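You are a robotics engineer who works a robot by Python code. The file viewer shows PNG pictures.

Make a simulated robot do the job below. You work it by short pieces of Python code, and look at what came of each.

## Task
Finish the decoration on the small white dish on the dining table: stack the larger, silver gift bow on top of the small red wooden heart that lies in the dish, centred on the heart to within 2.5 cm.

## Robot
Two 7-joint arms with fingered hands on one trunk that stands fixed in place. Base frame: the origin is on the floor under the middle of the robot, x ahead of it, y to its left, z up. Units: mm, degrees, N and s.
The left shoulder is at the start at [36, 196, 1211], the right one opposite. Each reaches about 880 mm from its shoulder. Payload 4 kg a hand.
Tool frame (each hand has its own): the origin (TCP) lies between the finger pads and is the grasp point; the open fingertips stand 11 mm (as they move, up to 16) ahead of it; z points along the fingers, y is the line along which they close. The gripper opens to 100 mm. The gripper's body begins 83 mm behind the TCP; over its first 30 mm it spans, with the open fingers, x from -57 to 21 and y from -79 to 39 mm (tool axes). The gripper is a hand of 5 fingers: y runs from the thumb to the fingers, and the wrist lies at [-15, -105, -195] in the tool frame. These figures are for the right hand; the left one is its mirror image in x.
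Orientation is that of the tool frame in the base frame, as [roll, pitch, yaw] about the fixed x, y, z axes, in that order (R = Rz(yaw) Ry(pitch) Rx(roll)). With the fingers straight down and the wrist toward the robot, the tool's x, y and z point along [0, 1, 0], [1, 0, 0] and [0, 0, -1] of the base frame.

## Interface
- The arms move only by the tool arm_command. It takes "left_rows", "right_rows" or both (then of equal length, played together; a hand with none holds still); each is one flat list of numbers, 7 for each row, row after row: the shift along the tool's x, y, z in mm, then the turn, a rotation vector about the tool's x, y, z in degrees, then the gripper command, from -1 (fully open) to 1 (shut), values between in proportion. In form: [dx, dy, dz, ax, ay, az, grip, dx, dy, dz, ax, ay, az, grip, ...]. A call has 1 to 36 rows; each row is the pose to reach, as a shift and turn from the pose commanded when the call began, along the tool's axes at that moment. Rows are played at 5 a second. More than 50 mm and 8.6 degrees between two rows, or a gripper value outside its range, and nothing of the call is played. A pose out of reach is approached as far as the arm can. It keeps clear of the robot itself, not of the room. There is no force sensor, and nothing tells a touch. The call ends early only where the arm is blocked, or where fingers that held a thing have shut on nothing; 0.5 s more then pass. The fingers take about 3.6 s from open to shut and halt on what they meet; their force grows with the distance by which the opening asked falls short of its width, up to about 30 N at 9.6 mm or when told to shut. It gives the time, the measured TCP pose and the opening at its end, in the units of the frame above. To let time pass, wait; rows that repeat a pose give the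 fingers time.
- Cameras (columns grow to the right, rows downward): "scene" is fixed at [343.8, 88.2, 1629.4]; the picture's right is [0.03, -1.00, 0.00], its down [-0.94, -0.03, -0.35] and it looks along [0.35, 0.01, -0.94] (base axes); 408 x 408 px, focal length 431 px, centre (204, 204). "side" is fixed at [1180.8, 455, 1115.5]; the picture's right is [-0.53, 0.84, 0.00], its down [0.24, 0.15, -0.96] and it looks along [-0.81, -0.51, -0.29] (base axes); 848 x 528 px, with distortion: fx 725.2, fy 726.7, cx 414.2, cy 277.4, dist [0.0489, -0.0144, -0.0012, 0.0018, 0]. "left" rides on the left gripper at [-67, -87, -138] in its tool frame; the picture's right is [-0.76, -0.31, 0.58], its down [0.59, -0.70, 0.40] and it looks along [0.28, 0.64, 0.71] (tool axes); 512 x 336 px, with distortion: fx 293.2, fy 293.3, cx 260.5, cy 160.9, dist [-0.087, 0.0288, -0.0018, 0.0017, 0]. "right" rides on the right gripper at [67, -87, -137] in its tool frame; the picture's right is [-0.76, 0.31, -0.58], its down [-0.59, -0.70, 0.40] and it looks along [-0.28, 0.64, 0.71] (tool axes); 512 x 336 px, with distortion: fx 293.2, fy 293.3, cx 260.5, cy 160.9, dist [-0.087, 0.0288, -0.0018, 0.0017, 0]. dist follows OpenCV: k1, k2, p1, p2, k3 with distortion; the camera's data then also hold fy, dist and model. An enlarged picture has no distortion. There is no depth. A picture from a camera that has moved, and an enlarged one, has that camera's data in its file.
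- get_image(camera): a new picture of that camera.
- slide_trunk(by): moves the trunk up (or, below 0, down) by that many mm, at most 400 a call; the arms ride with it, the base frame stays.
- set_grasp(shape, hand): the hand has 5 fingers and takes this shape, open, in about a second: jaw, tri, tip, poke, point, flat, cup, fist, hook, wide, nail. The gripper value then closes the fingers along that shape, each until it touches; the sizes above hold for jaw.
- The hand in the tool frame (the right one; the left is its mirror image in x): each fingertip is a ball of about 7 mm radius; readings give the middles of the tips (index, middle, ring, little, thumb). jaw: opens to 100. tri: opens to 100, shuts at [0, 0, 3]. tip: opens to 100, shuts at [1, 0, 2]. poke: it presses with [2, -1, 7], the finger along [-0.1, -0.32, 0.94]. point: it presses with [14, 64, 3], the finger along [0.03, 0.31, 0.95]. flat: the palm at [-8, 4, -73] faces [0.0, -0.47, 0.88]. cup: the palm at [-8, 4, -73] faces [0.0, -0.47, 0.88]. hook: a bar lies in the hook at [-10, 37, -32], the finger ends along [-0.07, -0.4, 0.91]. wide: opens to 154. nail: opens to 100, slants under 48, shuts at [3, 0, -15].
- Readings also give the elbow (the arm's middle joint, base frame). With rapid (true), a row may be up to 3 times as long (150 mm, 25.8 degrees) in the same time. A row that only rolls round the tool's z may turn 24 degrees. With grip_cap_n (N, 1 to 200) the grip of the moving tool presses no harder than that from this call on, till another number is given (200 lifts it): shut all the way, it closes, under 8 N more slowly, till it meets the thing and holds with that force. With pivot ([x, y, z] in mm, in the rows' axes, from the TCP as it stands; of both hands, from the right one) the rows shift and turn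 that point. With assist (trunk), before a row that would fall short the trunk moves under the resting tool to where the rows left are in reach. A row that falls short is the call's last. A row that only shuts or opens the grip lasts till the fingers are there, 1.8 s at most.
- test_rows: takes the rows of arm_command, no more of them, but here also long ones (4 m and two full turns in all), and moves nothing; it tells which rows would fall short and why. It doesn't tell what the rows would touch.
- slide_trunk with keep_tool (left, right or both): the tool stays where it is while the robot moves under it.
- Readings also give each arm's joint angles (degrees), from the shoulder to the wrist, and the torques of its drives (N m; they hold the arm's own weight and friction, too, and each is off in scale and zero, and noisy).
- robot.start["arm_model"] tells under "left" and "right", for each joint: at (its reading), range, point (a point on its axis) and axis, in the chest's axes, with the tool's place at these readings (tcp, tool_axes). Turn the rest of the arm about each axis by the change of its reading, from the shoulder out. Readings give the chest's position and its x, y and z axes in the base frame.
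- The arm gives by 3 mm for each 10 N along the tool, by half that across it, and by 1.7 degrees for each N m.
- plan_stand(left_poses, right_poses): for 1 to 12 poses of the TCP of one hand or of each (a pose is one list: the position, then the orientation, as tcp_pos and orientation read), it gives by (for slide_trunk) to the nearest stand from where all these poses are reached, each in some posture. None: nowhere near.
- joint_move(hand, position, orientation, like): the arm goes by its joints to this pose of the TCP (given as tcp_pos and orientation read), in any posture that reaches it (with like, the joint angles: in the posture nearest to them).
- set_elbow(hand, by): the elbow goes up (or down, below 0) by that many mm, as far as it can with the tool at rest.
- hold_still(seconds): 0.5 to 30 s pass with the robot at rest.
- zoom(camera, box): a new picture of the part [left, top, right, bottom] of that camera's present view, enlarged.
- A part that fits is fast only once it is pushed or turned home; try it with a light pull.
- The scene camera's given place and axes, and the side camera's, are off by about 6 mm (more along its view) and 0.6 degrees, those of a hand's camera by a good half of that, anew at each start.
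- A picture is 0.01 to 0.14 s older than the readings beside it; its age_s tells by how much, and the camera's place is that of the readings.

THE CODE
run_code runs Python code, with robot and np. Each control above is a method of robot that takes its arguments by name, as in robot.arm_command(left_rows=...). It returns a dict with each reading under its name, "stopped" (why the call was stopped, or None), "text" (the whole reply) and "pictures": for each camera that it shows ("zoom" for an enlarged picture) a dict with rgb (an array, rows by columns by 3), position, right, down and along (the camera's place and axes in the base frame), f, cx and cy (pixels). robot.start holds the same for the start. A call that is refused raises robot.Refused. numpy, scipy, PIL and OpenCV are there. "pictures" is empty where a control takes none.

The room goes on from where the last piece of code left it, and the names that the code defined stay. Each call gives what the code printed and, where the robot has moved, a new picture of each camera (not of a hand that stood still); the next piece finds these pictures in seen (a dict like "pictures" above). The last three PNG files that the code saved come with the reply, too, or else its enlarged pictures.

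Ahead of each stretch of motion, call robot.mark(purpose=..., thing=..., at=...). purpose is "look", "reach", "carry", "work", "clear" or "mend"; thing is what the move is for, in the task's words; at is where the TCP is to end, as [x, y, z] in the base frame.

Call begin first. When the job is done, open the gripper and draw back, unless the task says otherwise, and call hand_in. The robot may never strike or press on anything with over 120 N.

Request:
begin()

```text
The code runs in /workdir/runs/start0.
time_s: 0.0
left_tcp_pos: [540.6, 313.2, 1073.6]
left_orientation: [-180.0, 0.0, 90.1]
left_width: 99.6
left_shape: jaw
left_fingertips: [[-5.5, 55.1, 0.5], [10.6, 57.0, 4.0], [28.6, 58.2, -0.2], [42.7, 52.8, -21.3], [0.4, -57.2, 2.8]]
left_joint angles: [46.0, 42.4, -9.6, 111.1, 44.5, -104.8, 21.7]
left_joint torques: [13.1, 5.87, 6.7, 3.67, -0.14, 0.98, 0.01]
left_elbow: [231.6, 426.5, 1043.2]
right_tcp_pos: [533.7, -126.6, 1061.6]
right_orientation: [-179.9, 0.1, 90.1]
right_width: 99.7
right_shape: jaw
right_fingertips: [[6.4, 55.1, 0.2], [-11.4, 57.1, 4.2], [-28.2, 57.4, 1.0], [-43.4, 52.7, -20.9], [-0.1, -57.3, 2.3]]
right_joint angles: [62.4, 34.6, -42.8, 116.7, 42.0, -105.8, 51.7]
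right_joint torques: [17.56, 1.67, 6.96, 3.22, -0.54, 0.7, 0.03]
right_elbow: [299.0, -371.6, 1078.5]
trunk travel left (down, up): [-409.0, 338.0]
chest position: [16.9, 0.8, 1210.9]
chest axes: [[0.9985, 0.0004, -0.0541], [-0.0004, 1.0, -0.0001], [0.0541, 0.0001, 0.9985]]
at 0 s; pictures: scene, right, left, side
```

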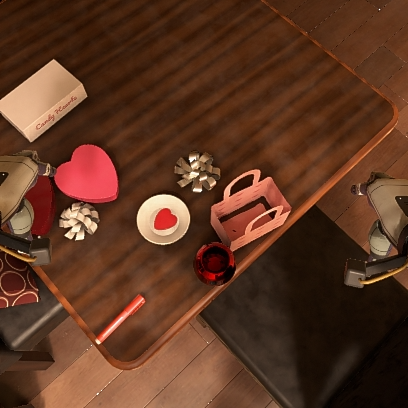

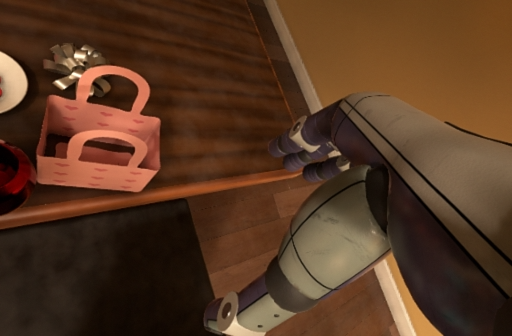

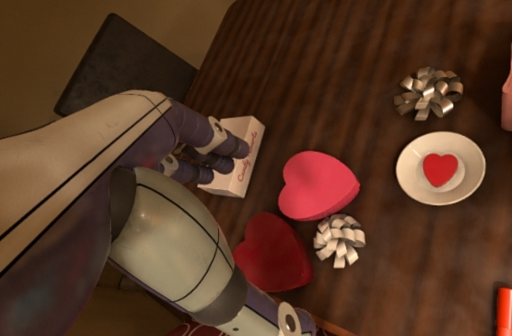

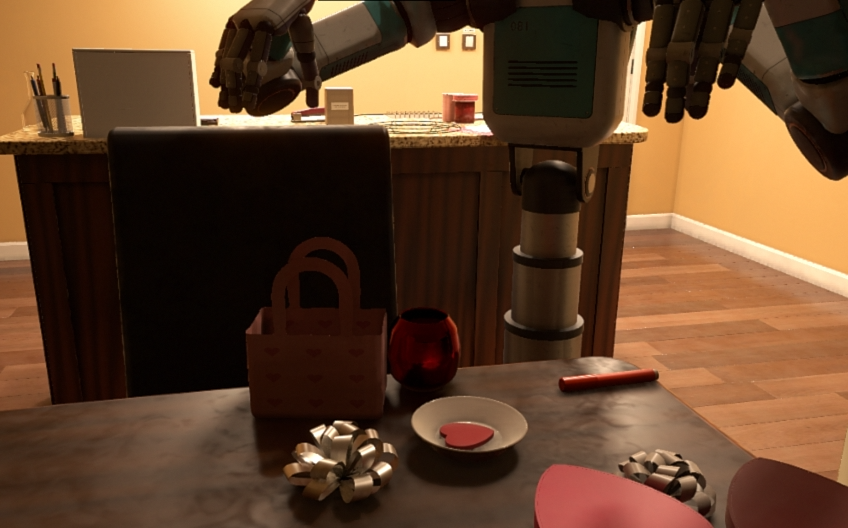

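```python
print(robot.start.keys())
for k,v in robot.start['pictures'].items():
    print(k,{a:b for a,b in v.items() if a!='rgb'})
print(robot.start['arm_model'])
z1=robot.zoom(camera='scene',box=[125,140,245,260])
z2=robot.zoom(camera='side',box=[260,370,540,528])
z3=robot.zoom(camera='left',box=[370,50,512,215])
for z in (z1,z2,z3):
    print({a:(b if a!='rgb' else b.shape) for a,b in z['pictures']['zoom'].items()})
```

```text
dict_keys(['stopped', 'text', 'time_s', 'left_tcp_pos', 'left_orientation', 'left_width', 'left_shape', 'left_fingertips', 'left_joint angles', 'left_joint torques', 'left_elbow', 'right_tcp_pos', 'right_orientation', 'right_width', 'right_shape', 'right_fingertips', 'right_joint angles', 'right_joint torques', 'right_elbow', 'trunk travel left (down, up)', 'chest position', 'chest axes', 'pictures', 'arm_model'])
scene {'position': array([ 343.8,   88.2, 1629.4]), 'right': array([ 0.0306, -0.9995,  0.    ]), 'down': array([-0.9358, -0.0287, -0.3514]), 'along': array([ 0.3513,  0.0108, -0.9362]), 'f': 431.3, 'cx': 204.0, 'cy': 204.0, 'age_s': 0.033}
right {'position': array([ 448.3,  -61.9, 1198.1]), 'right': array([ 0.3094, -0.756 ,  0.5769]), 'down': array([-0.7035, -0.5901, -0.3961]), 'along': array([ 0.6398, -0.2833, -0.7143]), 'f': 293.2, 'cx': 260.5, 'cy': 160.9, 'fy': 293.3, 'dist': array([-0.087 ,  0.0288, -0.0018,  0.0017,  0.    ]), 'model': 'radial', 'age_s': 0.042}
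left {'position': array([ 454.1,  245. , 1213.1]), 'right': array([-0.3056, -0.7579, -0.5762]), 'down': array([-0.7048,  0.587 , -0.3982]), 'along': array([ 0.6401,  0.2845, -0.7136]), 'f': 293.2, 'cx': 260.5, 'cy': 160.9, 'fy': 293.3, 'dist': array([-0.087 ,  0.0288, -0.0018,  0.0017,  0.    ]), 'model': 'radial', 'age_s': 0.033}
side {'position': array([1180.8,  455. , 1115.5]), 'right': array([-0.5349,  0.8449,  0.    ]), 'down': array([ 0.2446,  0.1549, -0.9572]), 'along': array([-0.8087, -0.512 , -0.2895]), 'f': 725.2, 'cx': 414.2, 'cy': 277.4, 'fy': 726.7, 'dist': array([ 0.0489, -0.0144, -0.0012,  0.0018,  0.    ]), 'model': 'radial', 'age_s': 0.03}
{'left': {'at': [46.0, 42.37, -9.58, 111.1, 44.52, -104.81, 21.72], 'range': [[-66.0, 170.0], [-23.0, 147.0], [-147.0, 147.0], [2.0, 144.0], [-164.0, 164.0], [-115.0, 115.0], [-172.0, 172.0]], 'point': [[19.5, 125.1, 0.3], [19.5, 196.1, 0.3], [74.2, 265.5, -52.5], [225.2, 423.7, -156.5], [301.7, 405.2, -85.7], [414.3, 328.2, 81.0], [449.7, 328.3, 38.9]], 'axis': [[0.0, -1.0, -0.0001], [0.6944, 0.0, 0.7196], [-0.5317, -0.6739, 0.513], [0.3626, -0.7285, -0.5812], [-0.5227, 0.3574, -0.774], [-0.2825, -0.9292, -0.2383], [-0.644, -0.0004, 0.765]], 'slides': [False, False, False, False, False, False, False], 'tcp': [529.9, 313.3, -108.0], 'tool_axes': [[-0.0006, 1.0, 0.0], [0.9985, 0.0006, 0.054], [0.054, 0.0, -0.9985]]}, 'right': {'at': [62.43, 34.62, -42.84, 116.67, 42.0, -105.78, 51.69], 'range': [[-66.0, 170.0], [-23.0, 147.0], [-147.0, 147.0], [2.0, 144.0], [-164.0, 164.0], [-115.0, 115.0], [-172.0, 172.0]], 'point': [[19.5, -125.3, 0.3], [19.5, -196.3, 0.3], [94.6, -254.7, -38.9], [290.6, -374.2, -116.0], [348.3, -305.4, -59.9], [409.0, -142.8, 67.6], [444.4, -142.8, 25.5]], 'axis': [[0.0, -1.0, -0.0001], [-0.4625, 0.0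, -0.8866], [0.7297, -0.5681, -0.3807], [-0.0548, -0.6034, 0.7955], [0.2816, 0.755, 0.5921], [0.6004, -0.62, 0.5051], [0.6437, -0.0001, -0.7652]], 'slides': [False, False, False, False, False, False, False], 'tcp': [524.5, -127.8, -121.4], 'tool_axes': [[0.0002, 1.0, 0.0001], [0.9986, -0.0002, 0.0536], [0.0536, 0.0001, -0.9986]]}}
{'position': array([ 343.8,   88.2, 1629.4]), 'right': array([ 0.0306, -0.9995,  0.    ]), 'down': array([-0.9358, -0.0287, -0.3514]), 'along': array([ 0.3513,  0.0108, -0.9362]), 'f': 1466.3, 'cx': 268.6, 'cy': 217.6, 'age_s': 0.033, 'rgb': (408, 408, 3)}
{'position': array([1180.8,  455. , 1115.5]), 'right': array([-0.5349,  0.8449,  0.    ]), 'down': array([ 0.2446,  0.1549, -0.9572]), 'along': array([-0.8087, -0.512 , -0.2895]), 'f': 2200.7, 'cx': 467.2, 'cy': -254.4, 'age_s': 0.03, 'rgb': (527, 848, 3)}
{'position': array([ 454.1,  245. , 1213.1]), 'right': array([-0.3056, -0.7579, -0.5762]), 'down': array([-0.7048,  0.587 , -0.3982]), 'along': array([ 0.6401,  0.2845, -0.7136]), 'f': 560.7, 'cx': -46.3, 'cy': 222.8, 'age_s': 0.033, 'rgb': (333, 512, 3)}
at 0 s; pictures: 002_zoom.png, 003_zoom.png, 004_zoom.png
```

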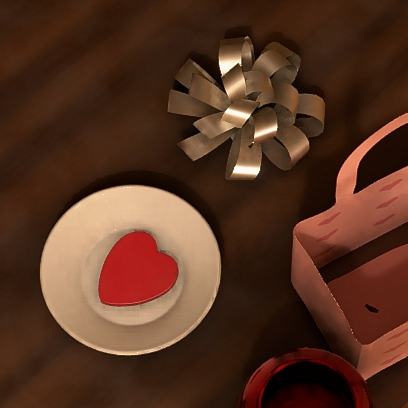

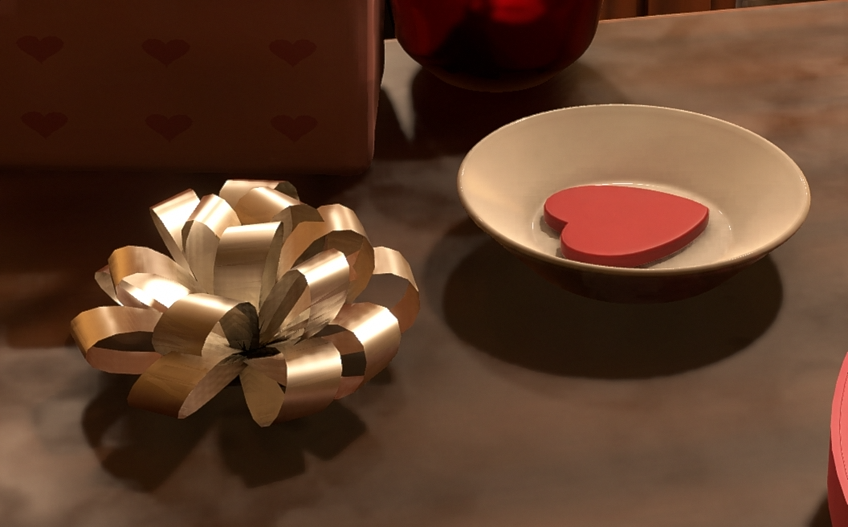

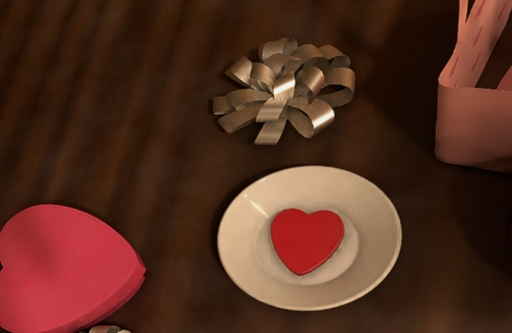

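```python
z4=robot.zoom(camera='scene',box=[163,138,231,206])
z5=robot.zoom(camera='scene',box=[45,187,113,255])
z6=robot.zoom(camera='right',box=[20,30,140,110])
for z in (z4,z5,z6):
    print({a:(b if a!='rgb' else b.shape) for a,b in z['pictures']['zoom'].items()})
```

```text
{'position': array([ 343.8,   88.2, 1629.4]), 'right': array([ 0.0306, -0.9995,  0.    ]), 'down': array([-0.9358, -0.0287, -0.3514]), 'along': array([ 0.3513,  0.0108, -0.9362]), 'f': 2587.5, 'cx': 246.0, 'cy': 396.0, 'age_s': 0.033, 'rgb': (408, 408, 3)}
{'position': array([ 343.8,   88.2, 1629.4]), 'right': array([ 0.0306, -0.9995,  0.    ]), 'down': array([-0.9358, -0.0287, -0.3514]), 'along': array([ 0.3513,  0.0108, -0.9362]), 'f': 2587.5, 'cx': 954.0, 'cy': 102.0, 'age_s': 0.033, 'rgb': (408, 408, 3)}
{'position': array([ 448.3,  -61.9, 1198.1]), 'right': array([ 0.3094, -0.756 ,  0.5769]), 'down': array([-0.7035, -0.5901, -0.3961]), 'along': array([ 0.6398, -0.2833, -0.7143]), 'f': 1123.8, 'cx': 982.0, 'cy': 530.9, 'age_s': 0.042, 'rgb': (333, 512, 3)}
at 0 s; pictures: 005_zoom.png, 006_zoom.png, 007_zoom.png
```

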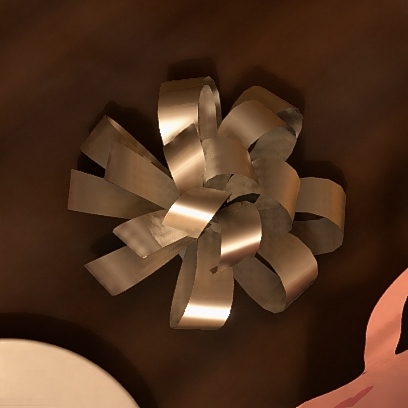

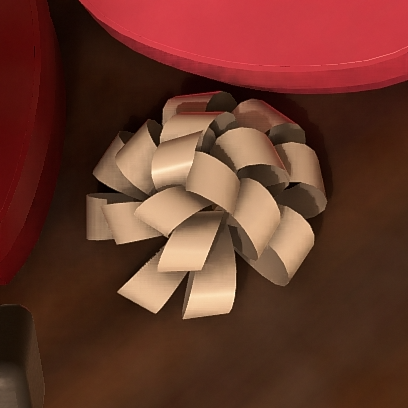

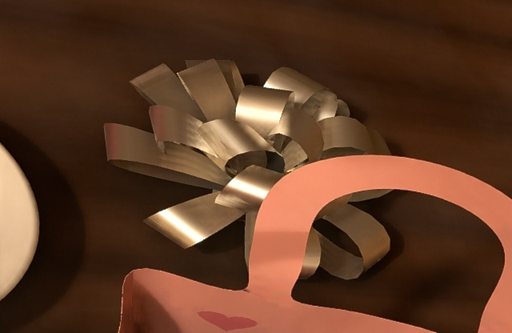

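```python
import cv2
from scipy.optimize import least_squares
from scipy.spatial.transform import Rotation as Rot
from PIL import Image
P=robot.start['pictures']
Z=[None]+[z['pictures']['zoom'] for z in (z1,z2,z3,z4,z5,z6)]
def ray(c,u,v):
    if 'dist' in c:
        K=np.array([[c['f'],0,c['cx']],[0,c['fy'],c['cy']],[0,0,1]])
        x,y=cv2.undistortPoints(np.array([[[u,v]]],float),K,np.array(c['dist']))[0,0]
    else: x,y=(u-c['cx'])/c['f'],(v-c['cy'])/c['f']
    d=c['along']+x*c['right']+y*c['down']
    return c['position'],d/np.linalg.norm(d)
def proj(c,p):
    q=np.atleast_2d(p)-c['position']
    X=np.stack([q@c['right'],q@c['down'],q@c['along']],1)
    if 'dist' in c:
        K=np.array([[c['f'],0,c['cx']],[0,c['fy'],c['cy']],[0,0,1]])
        return cv2.projectPoints(X,np.zeros(3),np.zeros(3),K,np.array(c['dist']))[0][:,0]
    return np.stack([c['cx']+c['f']*X[:,0]/X[:,2],c['cy']+c['f']*X[:,1]/X[:,2]],1)
def tri(*obs):
    A=np.zeros((3,3));b=np.zeros(3);rs=[]
    for c,u,v in obs:
        o,d=ray(c,u,v);M=np.eye(3)-np.outer(d,d);A+=M;b+=M@o;rs.append((o,M))
    p=np.linalg.solve(A,b)
    return p.round(1),[round(float(np.linalg.norm(M@(p-o))),1) for o,M in rs]
def onz(c,u,v,z):
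    o,d=ray(c,u,v);return (o+d*(z-o[2])/d[2]).round(1)
print('heart tip',tri((Z[1],102,302),(Z[2],709,207),(Z[3],300,274)))
print('heart notch',tri((Z[1],158,252),(Z[2],567,222),(Z[3],308,214)))
print('bow top',tri((Z[4],195,212),(Z[2],248,230),(Z[3],284,85),(Z[6],232,137)))
# dish rim
rim={1:[(40,270),(131,185),(221,270),(131,355)],2:[(457,183),(620,104),(810,197),(645,273)],3:[(218,240),(315,166),(402,234),(305,310)]}
for k,pts in rim.items():
    for z in (780,790,800):
        q=np.array([onz(Z[k],u,v,z)[:2] for u,v in pts])
        r=least_squares(lambda a:np.linalg.norm(q-a[:2],axis=1)-a[2],[*q.mean(0),50]);print(k,z,r.x.round(1),r.fun.round(1))
za=robot.zoom(camera='side',box=[270,405,412,515])
zb=robot.zoom(camera='side',box=[220,220,500,440])
zc=robot.zoom(camera='scene',box=[180,160,310,290])
Z+= [z['pictures']['zoom'] for z in (za,zb,zc)]
```

```text
heart tip (array([609. , 192.3, 773.5]), [6.1, 7.4, 1.4])
heart notch (array([642.7, 160.1, 774. ]), [6.2, 7.7, 1.6])
bow top (array([731. , 111.5, 798.3]), [8.8, 13.3, 1.6, 4.5])
1 780 [626.9 181.3  55. ] [ 0.3 -0.3  0.3 -0.3]
1 790 [623.6 180.2  54.3] [ 0.2 -0.2  0.2 -0.2]
1 800 [620.3 179.1  53.7] [ 0.2 -0.2  0.2 -0.2]
2 780 [620.6 162.6  55.8] [ 0.1 -0.1  0.1 -0.1]
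2 790 [637.3 171.3  54.1] [ 0.1 -0.   0.1 -0.1]
2 800 [654.  180.   52.5] [ 0. -0.  0. -0.]
3 780 [628.5 175.2  55.6] [ 0.2 -0.2  0.2 -0.2]
3 790 [624.5 176.9  54.3] [ 0.2 -0.2  0.2 -0.2]
3 800 [620.5 178.5  53. ] [ 0.1 -0.2  0.2 -0.2]
at 0 s; pictures: 008_zoom.png, 009_zoom.png, 010_zoom.png
```

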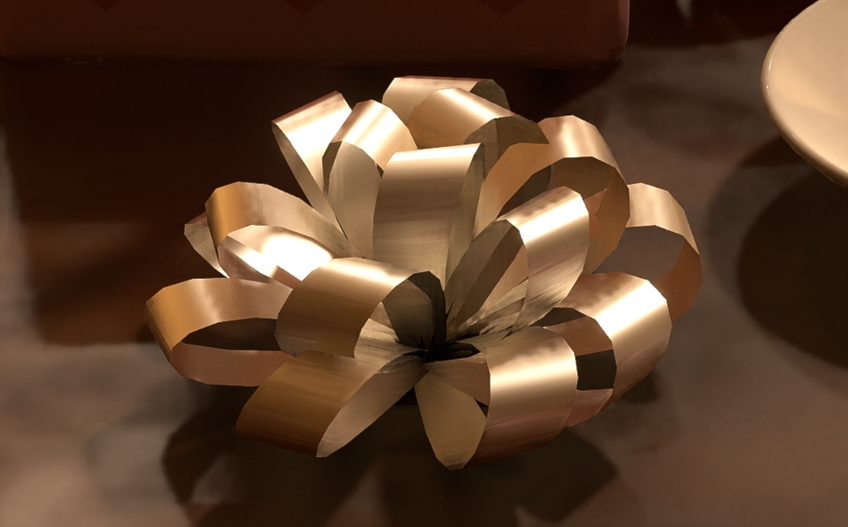

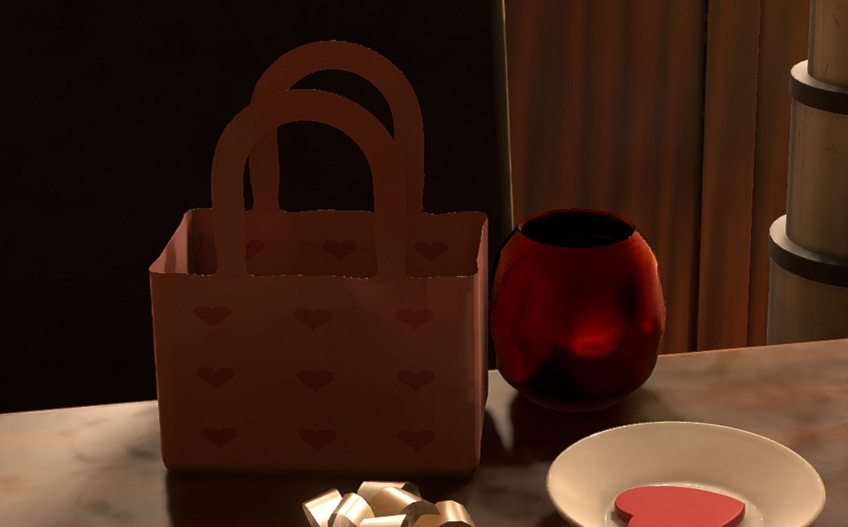

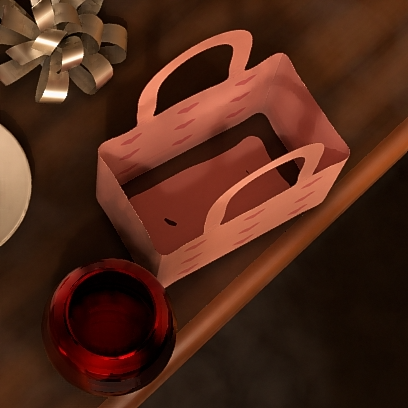

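```python
za=robot.zoom(camera='right',box=[0,35,240,215])
zb=robot.zoom(camera='left',box=[385,60,475,125])
zc=robot.zoom(camera='left',box=[185,105,385,300])
Z+= [z['pictures']['zoom'] for z in (za,zb,zc)]
print(len(Z))
```

```text
13
at 0 s; pictures: 011_zoom.png, 012_zoom.png, 013_zoom.png
```

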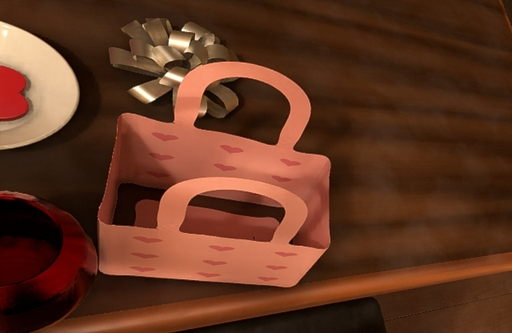

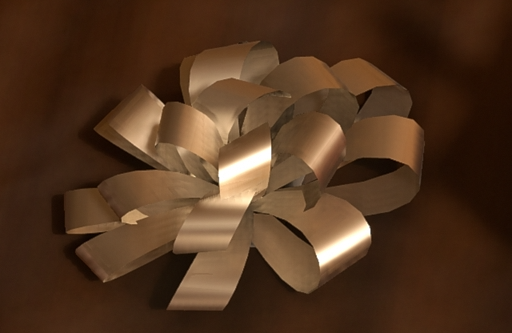

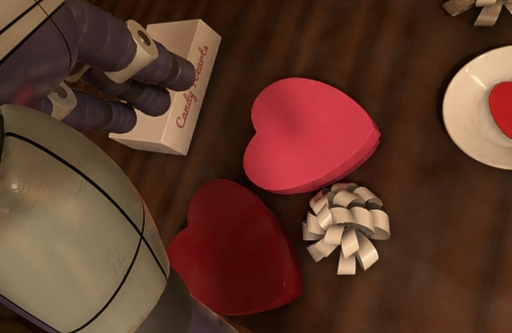

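```python
camof={1:'scene',2:'side',3:'left',4:'scene',5:'scene',6:'right',7:'side',8:'side',9:'scene',10:'right',11:'left',12:'left'}
pts={
'tip':[(1,102,302),(2,709,207),(3,300,274)],
'notch':[(1,158,252),(2,567,222),(3,308,214),(10,23,93)],
'A':[(9,98,149),(8,479,272),(10,120,115),(3,440,82)],
'B':[(9,283,53),(8,150,270),(10,329,158)],
'C':[(9,349,152),(8,190,210),(10,329,246)],
'D':[(9,162,254),(8,487,213),(10,99,221)],
}
names=['scene','side','left','right']
def adj(c,a):
    c=dict(c);R=Rot.from_rotvec(np.radians(a[3:])).as_matrix()
    c['position']=c['position']+a[:3]
    for k in('right','down','along'):c[k]=R@c[k]
    return c
p0=np.concatenate([tri(*[(Z[k],u,v) for k,u,v in o])[0] for o in pts.values()])
def res(x):
    A={n:x[6*i:6*i+6] for i,n in enumerate(names)}
    r=[]
    for n in names:
        s=1 if n in('scene','side') else .55
        r+=list(A[n][:3]/(4.5*s))+list(A[n][3:]/(.4*s))
    d=x[24:28];X=x[28:].reshape(-1,3)
    for p,o in zip(X,pts.values()):
        for k,u,v in o:
            r+=list((proj(adj(Z[k],A[camof[k]]),p)[0]-[u,v])/1.5)
    for k,pp in list(rim.items())+[(10,[(79,92),(40,39),(45,138)])]:
        for u,v in pp:
            o,dd=ray(adj(Z[k],A[camof[k]]),u,v);q=o+dd*(d[2]-o[2])/dd[2]
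            r.append((np.linalg.norm(q[:2]-d[:2])-d[3])/.7)
    return np.array(r)
s=least_squares(res,np.concatenate([np.zeros(24),[625,176,790,54],p0]))
ADJ={n:s.x[6*i:6*i+6] for i,n in enumerate(names)}
print({n:a.round(2) for n,a in ADJ.items()});print('dish',s.x[24:28].round(1));print(dict(zip(pts,s.x[28:].reshape(-1,3).round(1))));print(s.fun.round(1))
C={k:adj(Z[k],ADJ[camof[k]]) for k in camof}
PC={n:adj(P[n],ADJ[n]) for n in names}
print('handle far',tri((C[9],196,42),(C[8],305,89),(C[10],250,63)))
print('handle near',tri((C[9],265,163),(C[8],335,41),(C[10],235,178)))
print('glass top',tri((C[9],109,312),(C[8],577,228)))
print('bag bottom A',tri((C[8],474,472),(C[3],437,159)))
print('bow top',tri((C[4],195,212),(C[7],435,149),(C[11],245,160),(C[6],232,137)))
print('loop corner',tri((C[4],170,326),(C[6],143,221),(C[11],320,275)))
print('loop corner',tri((C[4],85,266),(C[6],105,123),(C[11],167,308)))
print('loop corner',tri((C[4],112,295),(C[6],107,158),(C[11],223,310)))
print('loop corner',tri((C[4],70,170),(C[6],163,64),(C[11],76,250)))
print('loop corner',tri((C[4],68,209),(C[6],130,80),(C[11],104,282)))
print('loop corner',tri((C[4],80,149),(C[11],66,233)))
out=[(160,84),(213,77),(255,87),(302,112),(343,184),(342,245),(316,275),(277,313),(228,328),(171,328),(112,295),(85,266),(68,209),(70,170),(80,149),(106,116)]
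for z in (775,785):
    q=np.array([onz(C[4],u,v,z) for u,v in out]);print(q.tolist())
    r=least_squares(lambda a:np.linalg.norm(q[:,:2]-a[:2],axis=1)-a[2],[*q.mean(0)[:2],50]);print(z,r.x.round(1),r.fun.round(1))
```

```text
{'scene': array([ 1.37, -0.82, -0.2 , -0.46, -0.19,  0.44]), 'side': array([-1.  ,  3.13, -1.21,  0.34,  0.15, -0.15]), 'left': array([ 1.69, -0.68, -2.2 , -0.01, -0.13, -0.1 ]), 'right': array([-1.8 , -0.02,  2.62,  0.11,  0.07, -0.03])}
dish [628.6 175.2 785.   54.6]
{'tip': array([610.1, 192.4, 773. ]), 'notch': array([644.2, 160. , 773.7]), 'A': array([631.8,  78.2, 854.6]), 'B': array([702.1, -35.8, 853.8]), 'C': array([637.4, -75.2, 853.5]), 'D': array([567.3,  38.4, 853.3])}
[ 0.3 -0.2 -0.  -1.1 -0.5  1.1 -0.2  0.7 -0.3  0.9  0.4 -0.4  0.7 -0.3
 -0.9 -0.  -0.6 -0.5 -0.7 -0.   1.1  0.5  0.3 -0.1 -0.1  0.1 -0.  -0.
 -0.1 -0.1  0.3 -0.4 -0.3  0.2  0.3 -0.7 -1.5  0.  -0.   0.3 -1.  -0.4
  0.2 -1.   0.2  1.6 -0.1 -0.6  0.6  0.1  0.7  0.6 -0.  -0.6  0.2  0.
  0.1  0.5 -0.4  0.4 -0.6 -0.  -0.2 -0.2  0.5  0.   0.2 -0.5  0.9 -0.1
 -0.6 -0.1  0.2 -0.5  0.5  0.3 -0.6 -0.  -0.2]
handle far (array([669.7,  26.2, 932.1]), [0.7, 3.1, 3.7])
handle near (array([599.7, -13.7, 931.5]), [1.2, 4.5, 3.4])
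glass top (array([534.5,  67.5, 841.8]), [0.8, 0.8])
bag bottom A (array([632.3,  76.2, 763.2]), [0.1, 0.1])
bow top (array([730.5, 112.3, 799.3]), [2.4, 6.3, 1.2, 5.1])
loop corner (array([691.1, 119.1, 782.5]), [1.6, 1.5, 1.5])
loop corner (array([714. , 152.7, 781.1]), [0.5, 0.7, 0.6])
loop corner (array([702.6, 142.3, 781.1]), [0.5, 0.5, 0.8])
loop corner (array([750.4, 159.7, 782.8]), [0.1, 0.0, 0.2])
loop corner (array([735. , 160.2, 782.4]), [0.7, 0.7, 0.9])
loop corner (array([761.4, 157.1, 778.2]), [0.0, 0.0])
[[790.8, 129.4, 775.0], [794.5, 109.9, 775.0], [791.1, 94.2, 775.0], [781.5, 76.6, 775.0], [752.9, 60.7, 775.0], [728.5, 60.5, 775.0], [716.3, 69.5, 775.0], [701.0, 83.0, 775.0], [694.5, 100.3, 775.0], [693.6, 120.6, 775.0], [705.5, 142.3, 775.0], [716.4, 152.7, 775.0], [738.7, 160.2, 775.0], [754.3, 160.4, 775.0], [762.9, 157.3, 775.0], [776.8, 148.6, 775.0]]
775 [743.8 110.3  50.6] [ 0.1  0.1 -0.6 -0.  -0.1  1.5 -1.3  0.2 -0.2  0.7 -0.6 -0.1 -0.4  0.6
  0.2 -0. ]
[[785.6, 128.9, 785.0], [789.3, 109.7, 785.0], [785.8, 94.2, 785.0], [776.4, 76.7, 785.0], [748.1, 61.0, 785.0], [724.0, 60.8, 785.0], [712.0, 69.7, 785.0], [696.8, 83.1, 785.0], [690.4, 100.1, 785.0], [689.6, 120.2, 785.0], [701.3, 141.7, 785.0], [712.1, 151.9, 785.0], [734.0, 159.3, 785.0], [749.5, 159.6, 785.0], [758.1, 156.5, 785.0], [771.7, 147.9, 785.0]]
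785 [739.2 110.   50. ] [ 0.1  0.2 -0.7 -0.  -0.1  1.5 -1.3  0.2 -0.2  0.6 -0.6 -0.1 -0.4  0.7
  0.2 -0. ]
at 0 s; pictures: none, as the robot has not moved
```

```python
def Rof(o): return Rot.from_euler('xyz',o,degrees=True)
def rows_for(p0,o0,poses):
    R0=Rof(o0);out=[]
    for p,R,g in poses:
        out+=list(R0.inv().apply(np.array(p)-np.array(p0)))+list(np.degrees((R0.inv()*R).as_rotvec()))+[g]
    return [float(x) for x in out]
S=robot.start
for yaw in (25,45):
    o=[180,0,yaw]
    print(robot.plan_stand(left_poses=[[740,109,860]+o,[740,109,785]+o,[630,173,850]+o,[630,173,797]+o])['text'])
    print(robot.test_rows(left_rows=rows_for(S['left_tcp_pos'],S['left_orientation'],[([740,109,880],Rof(o),-1),([740,109,785],Rof(o),-1),([740,109,850],Rof(o),-1),([630,173,850],Rof(o),-1),([630,173,797],Rof(o),-1)]))['text'])
# heart centroid
for k in (1,2,3):
    im=Z[k]['rgb'].astype(float);m=((im[...,0]>110)&(im[...,0]>2.3*im[...,1])).astype(np.uint8)
    n,l,st,ce=cv2.connectedComponentsWithStats(m)
    u,v=proj(C[k],[630,173,773])[0];i=l[int(v),int(u)];print(k,st[i],onz(C[k],*ce[i],772))
# chair back
for u,v in ((110,130),(388,126)):
    print([onz(PC['side'],u,v,z).tolist() for z in (1020,1010,1000,990)])
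print([onz(PC['scene'],u,v,z).tolist() for u,v in ((408,305),(305,408)) for z in (480,1000)])
```

```text
by: -400.0
left hand would fall short: row 1, 2, 3 (row 1: the arm is stretched; short by 23.0 mm and 4.0 degrees; another posture of the arm reaches the last pose; with assist the robot looks for a place from which the rows are in reach)
left fingertips at the last pose, as now bent (base frame): [[647.0, 121.0, 798.0], [663.0, 126.0, 794.0], [679.0, 132.0, 798.0], [690.0, 143.0, 819.0], [605.0, 226.0, 795.0]]
by: -400.0
left hand would fall short: row 2, 3 (row 2: the arm is stretched; short by 48.0 mm and 0.0 degrees; another posture of the arm reaches the last pose; with assist the robot looks for a place from which the rows are in reach)
left fingertips at the last pose, as now bent (base frame): [[664.0, 130.0, 798.0], [677.0, 140.0, 794.0], [690.0, 152.0, 798.0], [697.0, 166.0, 819.0], [588.0, 214.0, 795.0]]
1 [  99  231   79   75 4305] [631.2 173.4 772. ]
2 [ 545  186  163   77 8511] [630.9 172.  772. ]
3 [ 271  209   73   66 3599] [630.2 173.1 772. ]
[[584.0, -375.7, 1020.0], [520.8, -464.1, 1010.0], [457.6, -552.6, 1000.0], [394.5, -641.0, 990.0]]
[[315.5, -129.1, 1020.0], [223.8, -191.4, 1010.0], [132.1, -253.7, 1000.0], [40.5, -316.0, 990.0]]
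[[519.2, -451.5, 480.0], [440.4, -207.7, 1000.0], [263.0, -169.7, 480.0], [300.2, -53.4, 1000.0]]
at 0 s; pictures: scene, side
```

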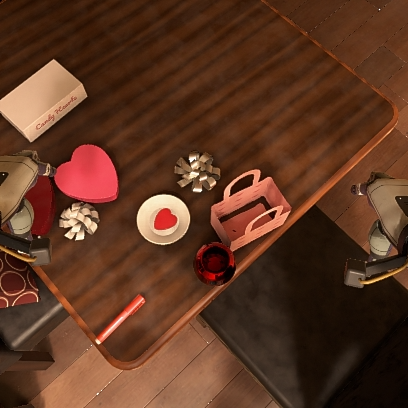

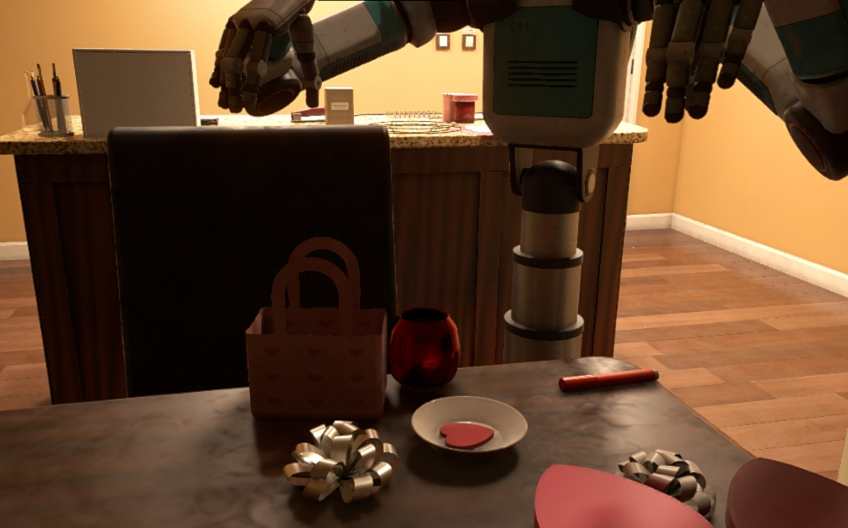

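```python
def Rg(yaw,tilt): return Rof([180,0,yaw])*Rot.from_euler('y',tilt,degrees=True)
for yaw in (20,27):
  for tilt in (18,22,26):
    R=Rg(yaw,tilt)
    w=np.array([738,108,788])+R.apply([15,-105,-195])
    print(yaw,tilt,R.apply([0,0,1]).round(2),'wrist',w.round(),np.linalg.norm(w-[36,196,1211]).round(),'cam',(np.array([738,108,788])+R.apply([-67,-87,-138])).round())
    print(robot.test_rows(left_rows=rows_for(S['left_tcp_pos'],S['left_orientation'],[([738,108,860],R,-1),([738,108,785],R,-1),([738,108,840],R,-1),([630,173,840],R,-1),([630,173,797],R,-1)]))['text'])
print('M1',tri((C[4],112,231),(C[11],173,252),(C[6],149,107)),tri((C[4],135,255),(C[11],227,248),(C[6],157,142)))
print('M2',tri((C[4],114,141),(C[11],97,187),(C[6],215,59)),tri((C[4],106,180),(C[11],121,219),(C[6],177,73)))
for uv in [(300,185),(290,225),(275,162),(285,125),(252,102),(240,145),(205,140),(260,245),(220,270),(164,146),(197,122)]: print(uv,onz(C[4],*uv,793))
```

```text
20 18 [ 0.29  0.11 -0.95] wrist [659. 191. 978.] 665.0 cam [608. 153. 899.]
every row is in reach
left fingertips at the last pose, as now bent (base frame): [[642.0, 119.0, 797.0], [660.0, 123.0, 798.0], [674.0, 128.0, 807.0], [680.0, 135.0, 832.0], [610.0, 228.0, 796.0]]
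20 22 [ 0.35  0.13 -0.93] wrist [647. 186. 974.] 655.0 cam [601. 151. 891.]
every row is in reach
left fingertips at the last pose, as now bent (base frame): [[643.0, 119.0, 796.0], [660.0, 123.0, 799.0], [673.0, 127.0, 809.0], [677.0, 134.0, 834.0], [610.0, 228.0, 796.0]]
20 26 [ 0.41  0.15 -0.9 ] wrist [634. 182. 970.] 645.0 cam [595. 148. 883.]
every row is in reach
left fingertips at the last pose, as now bent (base frame): [[643.0, 119.0, 796.0], [659.0, 123.0, 800.0], [673.0, 127.0, 811.0], [675.0, 133.0, 836.0], [611.0, 228.0, 796.0]]
27 18 [ 0.28  0.14 -0.95] wrist [649. 181. 978.] 656.0 cam [604. 137. 899.]
every row is in reach
left fingertips at the last pose, as now bent (base frame): [[649.0, 121.0, 797.0], [665.0, 128.0, 798.0], [679.0, 133.0, 807.0], [684.0, 141.0, 832.0], [604.0, 225.0, 796.0]]
27 22 [ 0.33  0.17 -0.93] wrist [638. 175. 974.] 647.0 cam [597. 134. 891.]
every row is in reach
left fingertips at the last pose, as now bent (base frame): [[649.0, 121.0, 796.0], [665.0, 128.0, 799.0], [679.0, 133.0, 809.0], [682.0, 140.0, 834.0], [604.0, 225.0, 796.0]]
27 26 [ 0.39  0.2  -0.9 ] wrist [626. 169. 970.] 638.0 cam [591. 131. 883.]
every row is in reach
left fingertips at the last pose, as now bent (base frame): [[649.0, 122.0, 796.0], [665.0, 127.0, 800.0], [678.0, 133.0, 811.0], [679.0, 139.0, 836.0], [604.0, 225.0, 796.0]]
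M1 (array([721.6, 142.8, 794.7]), [0.4, 1.0, 0.8]) (array([712.4, 132.7, 793.8]), [1.4, 1.3, 0.6])
M2 (array([755.7, 144.1, 797.4]), [0.6, 0.5, 0.4]) (array([740. , 146.3, 797.6]), [0.9, 0.5, 0.4])
(300, 185) [743.2  76.6 793. ]
(290, 225) [727.4  79.7 793. ]
(275, 162) [751.9  85.8 793. ]
(285, 125) [766.8  82.7 793. ]
(252, 102) [775.6  95.  793. ]
(240, 145) [758.1  98.6 793. ]
(205, 140) [759.6 111.2 793. ]
(260, 245) [719.2  90.  793. ]
(220, 270) [709.  103.7 793. ]
(164, 146) [756.6 125.8 793. ]
(197, 122) [766.7 114.4 793. ]
at 0 s; pictures: scene, side
```

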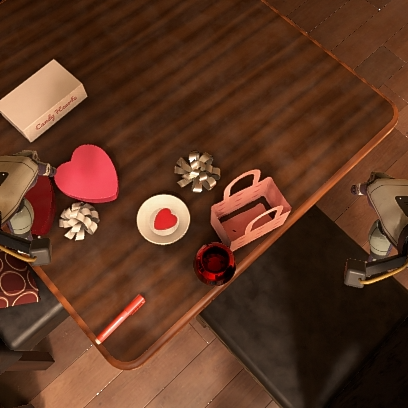

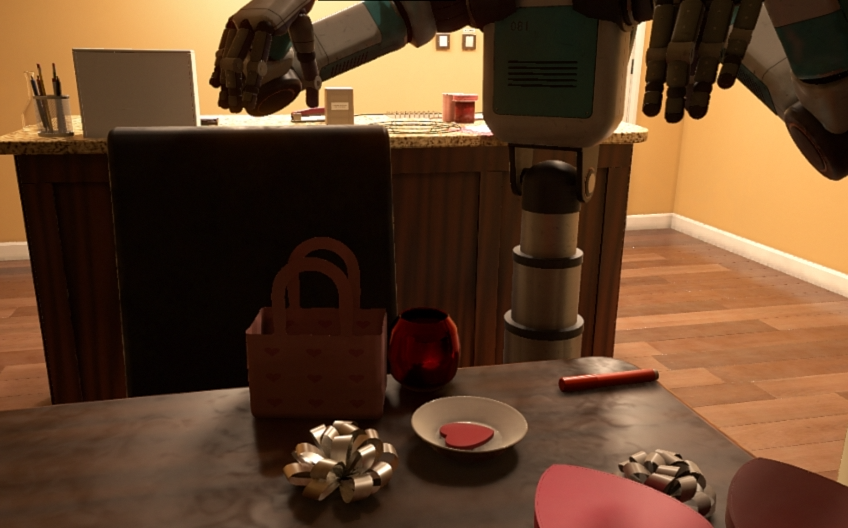

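```python
RG=Rg(24,20)
BOW=np.array([741,110,761.]);HEART=np.array([630.8,172.8,772.5])
G=np.array([739,109,787.])
def seg(a,b,n=20): return np.linspace(a,b,n)
A_,B_,C_,D_=[np.array(p,float) for p in ([632,78,855],[702,-36,855],[637,-75,855],[567,38,855])]
obs=[seg(A_,B_),seg(B_,C_),seg(C_,D_),seg(D_,A_)]
tt=(B_-A_)/np.linalg.norm(B_-A_)
for c in ([670,26,0],[600,-14,0]):
    a=np.linspace(0,np.pi,20);c=np.array(c,float)
    obs.append(c+np.outer(np.cos(a)*42,tt)+np.outer(890+42*np.sin(a),[0,0,1]))
    for sg in(-1,1):obs.append(seg(c+sg*42*tt+[0,0,855],c+sg*42*tt+[0,0,890],5))
a=np.linspace(0,2*np.pi,20);obs.append(np.stack([534+35*np.cos(a),67+35*np.sin(a),842+0*a],1))
obs=np.vstack(obs)
hp={'cam':[-67,-87,-138],'wrist':[15,-105,-195],'knuck':[-24,40,-113],'then':[-24,-79,-113],'idx':[-24,85,-10],'idx2':[-24,70,-70],'back':[-24,-20,-160]}
def clear(p,R): return {k:int(np.linalg.norm(obs-(p+R.apply(v)),axis=1).min()) for k,v in hp.items()}
def bez(ps,t):
    ps=[np.array(p,float) for p in ps]
    while len(ps)>1: ps=[a*(1-t)+b*t for a,b in zip(ps,ps[1:])]
    return ps[0]
sm=lambda t:t*t*(3-2*t)
p0=np.array(S['left_tcp_pos']);R0=Rof(S['left_orientation']);rv=(R0.inv()*RG).as_rotvec()
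PRE=G+[0,0,55];N=16
gw=lambda w:1-2*w/154
path=[]
for i in range(1,N+1):
    t=sm(i/N);tr=sm(min(1,i/(N-2)))
    path.append((bez([p0,[640,230,1010],PRE+[0,0,70],PRE],t),R0*Rot.from_rotvec(rv*tr),gw(154-28*t)))
    print(path[-1][0].round(),clear(*path[-1][:2]),np.linalg.norm(path[-1][0]+path[-1][1].apply(hp['wrist'])-[36,196,1211]).round())
print(clear(G,RG),clear(HEART+[0,0,26],RG))
rows=rows_for(p0,S['left_orientation'],path)
print(robot.test_rows(left_rows=rows)['text'])
```

```text
[ 544.  310. 1071.] {'cam': 392, 'wrist': 487, 'knuck': 360, 'then': 394, 'idx': 285, 'idx2': 324, 'back': 411} 427.0
[ 553.  302. 1065.] {'cam': 382, 'wrist': 477, 'knuck': 347, 'then': 384, 'idx': 271, 'idx2': 311, 'back': 398} 432.0
[ 568.  289. 1055.] {'cam': 365, 'wrist': 461, 'knuck': 326, 'then': 368, 'idx': 249, 'idx2': 289, 'back': 379} 442.0
[ 587.  272. 1042.] {'cam': 342, 'wrist': 436, 'knuck': 299, 'then': 347, 'idx': 222, 'idx2': 261, 'back': 353} 455.0
[ 608.  251. 1025.] {'cam': 315, 'wrist': 406, 'knuck': 266, 'then': 317, 'idx': 190, 'idx2': 229, 'back': 322} 472.0
[ 632.  228. 1005.] {'cam': 285, 'wrist': 373, 'knuck': 231, 'then': 285, 'idx': 157, 'idx2': 194, 'back': 288} 493.0
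[655. 204. 983.] {'cam': 254, 'wrist': 338, 'knuck': 196, 'then': 250, 'idx': 125, 'idx2': 159, 'back': 253} 517.0
[677. 180. 960.] {'cam': 223, 'wrist': 303, 'knuck': 161, 'then': 216, 'idx': 100, 'idx2': 126, 'back': 217} 541.0
[697. 158. 937.] {'cam': 192, 'wrist': 270, 'knuck': 129, 'then': 184, 'idx': 84, 'idx2': 97, 'back': 184} 565.0
[712. 140. 915.] {'cam': 165, 'wrist': 242, 'knuck': 100, 'then': 157, 'idx': 78, 'idx2': 75, 'back': 155} 587.0
[724. 127. 894.] {'cam': 143, 'wrist': 218, 'knuck': 77, 'then': 136, 'idx': 74, 'idx2': 60, 'back': 130} 606.0
[732. 117. 877.] {'cam': 127, 'wrist': 200, 'knuck': 59, 'then': 122, 'idx': 69, 'idx2': 51, 'back': 110} 620.0
[737. 112. 862.] {'cam': 116, 'wrist': 187, 'knuck': 46, 'then': 112, 'idx': 66, 'idx2': 47, 'back': 95} 630.0
[738. 110. 851.] {'cam': 110, 'wrist': 179, 'knuck': 40, 'then': 106, 'idx': 65, 'idx2': 47, 'back': 85} 635.0
[739. 109. 844.] {'cam': 106, 'wrist': 174, 'knuck': 37, 'then': 103, 'idx': 66, 'idx2': 48, 'back': 79} 638.0
[739. 109. 842.] {'cam': 105, 'wrist': 172, 'knuck': 37, 'then': 103, 'idx': 66, 'idx2': 48, 'back': 77} 638.0
{'cam': 81, 'wrist': 142, 'knuck': 51, 'then': 85, 'idx': 93, 'idx2': 49, 'back': 43} {'cam': 128, 'wrist': 205, 'knuck': 64, 'then': 130, 'idx': 56, 'idx2': 18, 'back': 115}
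every row is in reach
left fingertips at the last pose, as now bent (base frame): [[755.0, 56.0, 841.0], [772.0, 62.0, 843.0], [786.0, 67.0, 853.0], [790.0, 74.0, 878.0], [715.0, 162.0, 841.0]]
at 0 s; pictures: scene, side
```

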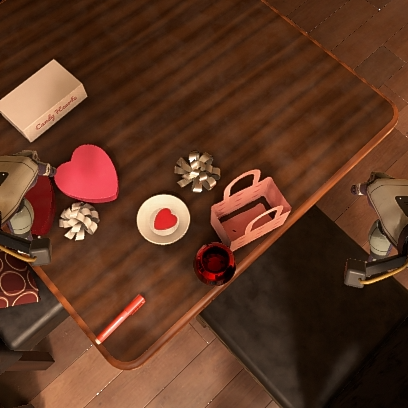

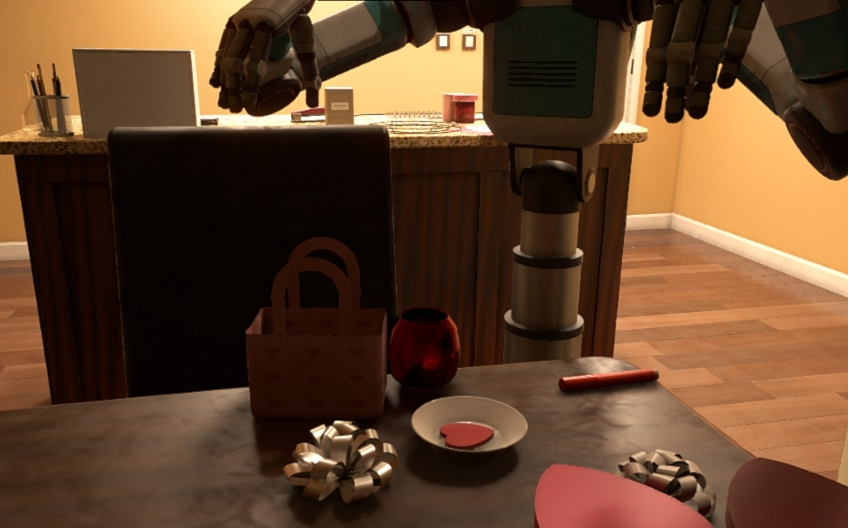

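```python
robot.mark(purpose='reach',thing='larger, silver gift bow',at=G.tolist())
r=robot.set_grasp(shape='wide',hand='left');print(r['text'])
r=robot.arm_command(left_rows=rows_for(r['left_tcp_pos'],r['left_orientation'],path));print(r['text'])
```

```text
time_s: 0.9
left_tcp_pos: [540.6, 313.2, 1073.6]
left_orientation: [-180.0, 0.0, 90.0]
left_width: 151.7
left_shape: wide
left_fingertips: [[-5.4, 80.6, -19.1], [11.1, 82.5, -14.8], [27.6, 81.1, -16.9], [46.1, 72.9, -37.4], [0.1, -85.3, -13.1]]
left_joint angles: [46.0, 42.4, -9.6, 111.1, 44.5, -104.8, 21.7]
left_joint torques: [13.15, 6.21, 6.51, 3.81, -0.18, 1.04, 0.02]
left_elbow: [231.6, 426.5, 1043.2]
right_tcp_pos: [533.7, -126.6, 1061.5]
right_orientation: [-179.9, 0.1, 90.1]
right_width: 99.7
right_shape: jaw
right_fingertips: [[6.4, 55.1, 0.2], [-11.4, 57.1, 4.2], [-28.2, 57.4, 1.0], [-43.4, 52.7, -20.9], [-0.1, -57.3, 2.3]]
right_joint angles: [62.4, 34.6, -42.8, 116.7, 42.0, -105.8, 51.7]
right_joint torques: [17.7, 2.38, 6.49, 2.71, -0.48, 0.63, 0.07]
right_elbow: [299.0, -371.6, 1078.5]
trunk travel left (down, up): [-409.0, 338.0]
chest position: [16.9, 0.8, 1210.9]
chest axes: [[0.9985, 0.0004, -0.0541], [-0.0004, 1.0, 0.0], [0.0541, 0.0001, 0.9985]]
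time_s: 5.0
left_tcp_pos: [738.8, 108.0, 843.8]
left_orientation: [-179.7, -19.7, 23.9]
left_width: 126.8
left_shape: wide
left_fingertips: [[-5.4, 67.8, -8.5], [10.5, 69.6, -3.7], [28.0, 70.9, -8.2], [43.7, 66.4, -30.6], [0.8, -71.2, -3.7]]
left_joint angles: [60.7, 11.1, -36.4, 41.9, 57.4, -55.5, -65.0]
left_joint torques: [20.37, 0.39, 4.45, 7.71, 0.49, 0.85, 0.04]
left_elbow: [336.9, 243.9, 1050.7]
right_tcp_pos: [534.3, -127.7, 1060.9]
right_orientation: [-179.9, 0.1, 90.1]
right_width: 99.7
right_shape: jaw
right_fingertips: [[6.4, 55.1, 0.2], [-11.4, 57.1, 4.2], [-28.2, 57.4, 1.0], [-43.4, 52.7, -20.9], [-0.1, -57.3, 2.3]]
right_joint angles: [62.2, 34.7, -42.9, 116.7, 41.9, -105.6, 51.6]
right_joint torques: [18.31, 2.79, 6.66, 2.72, -0.6, 0.62, 0.01]
right_elbow: [298.0, -378.6, 1080.1]
left joints allow a turn about the tool's z of: [10.0, -130.0]
trunk travel left (down, up): [-409.0, 338.0]
chest position: [16.8, 0.5, 1211.9]
chest axes: [[0.9986, 0.0, -0.0537], [0.0, 1.0, 0.0], [0.0537, 0.0, 0.9986]]
at 5 s; pictures: scene, left, side
```

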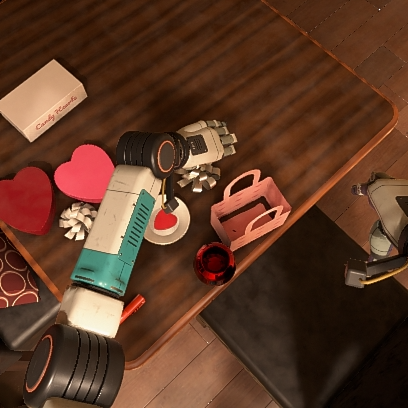

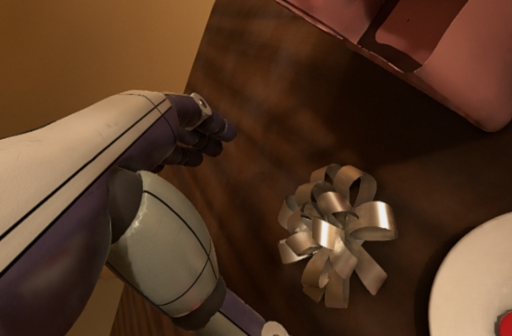

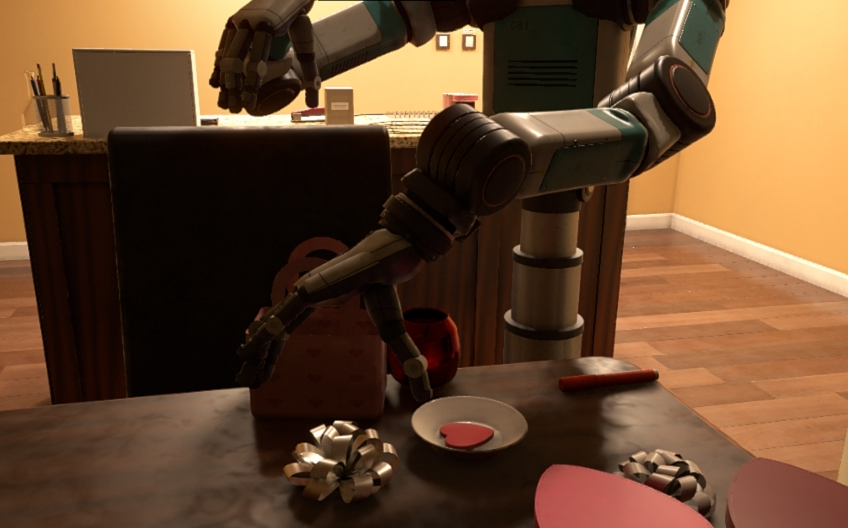

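```python
def tips(r): return np.array(r['left_tcp_pos'])+Rof(r['left_orientation']).apply(r['left_fingertips'])
print(tips(r).round(1))
zl=robot.zoom(camera='left',box=[210,150,470,320])['pictures']['zoom']
zs=robot.zoom(camera='side',box=[200,330,520,528])['pictures']['zoom']
known=np.array([[691.1,119.1,782.5],[714,152.7,781.1],[702.6,142.3,781.1],[750.4,159.7,782.8],[735,160.2,782.4],[721.6,142.8,794.7],[712.4,132.7,793.8],[741,110,761]])
def draw(c,sets,fn,scale=1):
    im=cv2.resize(np.ascontiguousarray(c['rgb']),None,fx=scale,fy=scale,interpolation=cv2.INTER_CUBIC)
    im=(255*(im/255.)**.7).astype(np.uint8)
    for pts_,col in sets:
        for u,v in proj(c,np.array(pts_,float)): cv2.circle(im,(int(u*scale),int(v*scale)),3,col,-1)
    Image.fromarray(im).save(fn)
a=np.linspace(0,2*np.pi,40);circ=np.stack([741+50*np.cos(a),110+50*np.sin(a),781+0*a],1)
T=tips(r);Tg=T+[0,0,-60]
lines=np.vstack([seg(Tg[i],Tg[i]+RG.apply([0,-30 if i<4 else 30,10]),5) for i in (0,1,2,4)])
draw(zl,[(known,(0,255,0)),(circ,(0,150,255)),(lines,(255,255,0))],'a.png',2)
draw(adj(zs,ADJ['side']),[(known,(0,255,0)),(circ,(0,150,255)),(T,(255,0,255)),(lines,(255,255,0))],'b.png')
```

```text
[[759.1  42.8 849.6]
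 [775.   47.9 850.5]
 [789.2  52.8 860.6]
 [794.1  59.7 887. ]
 [709.4 172.8 847.9]]
at 5 s; pictures: a.png, b.png
```

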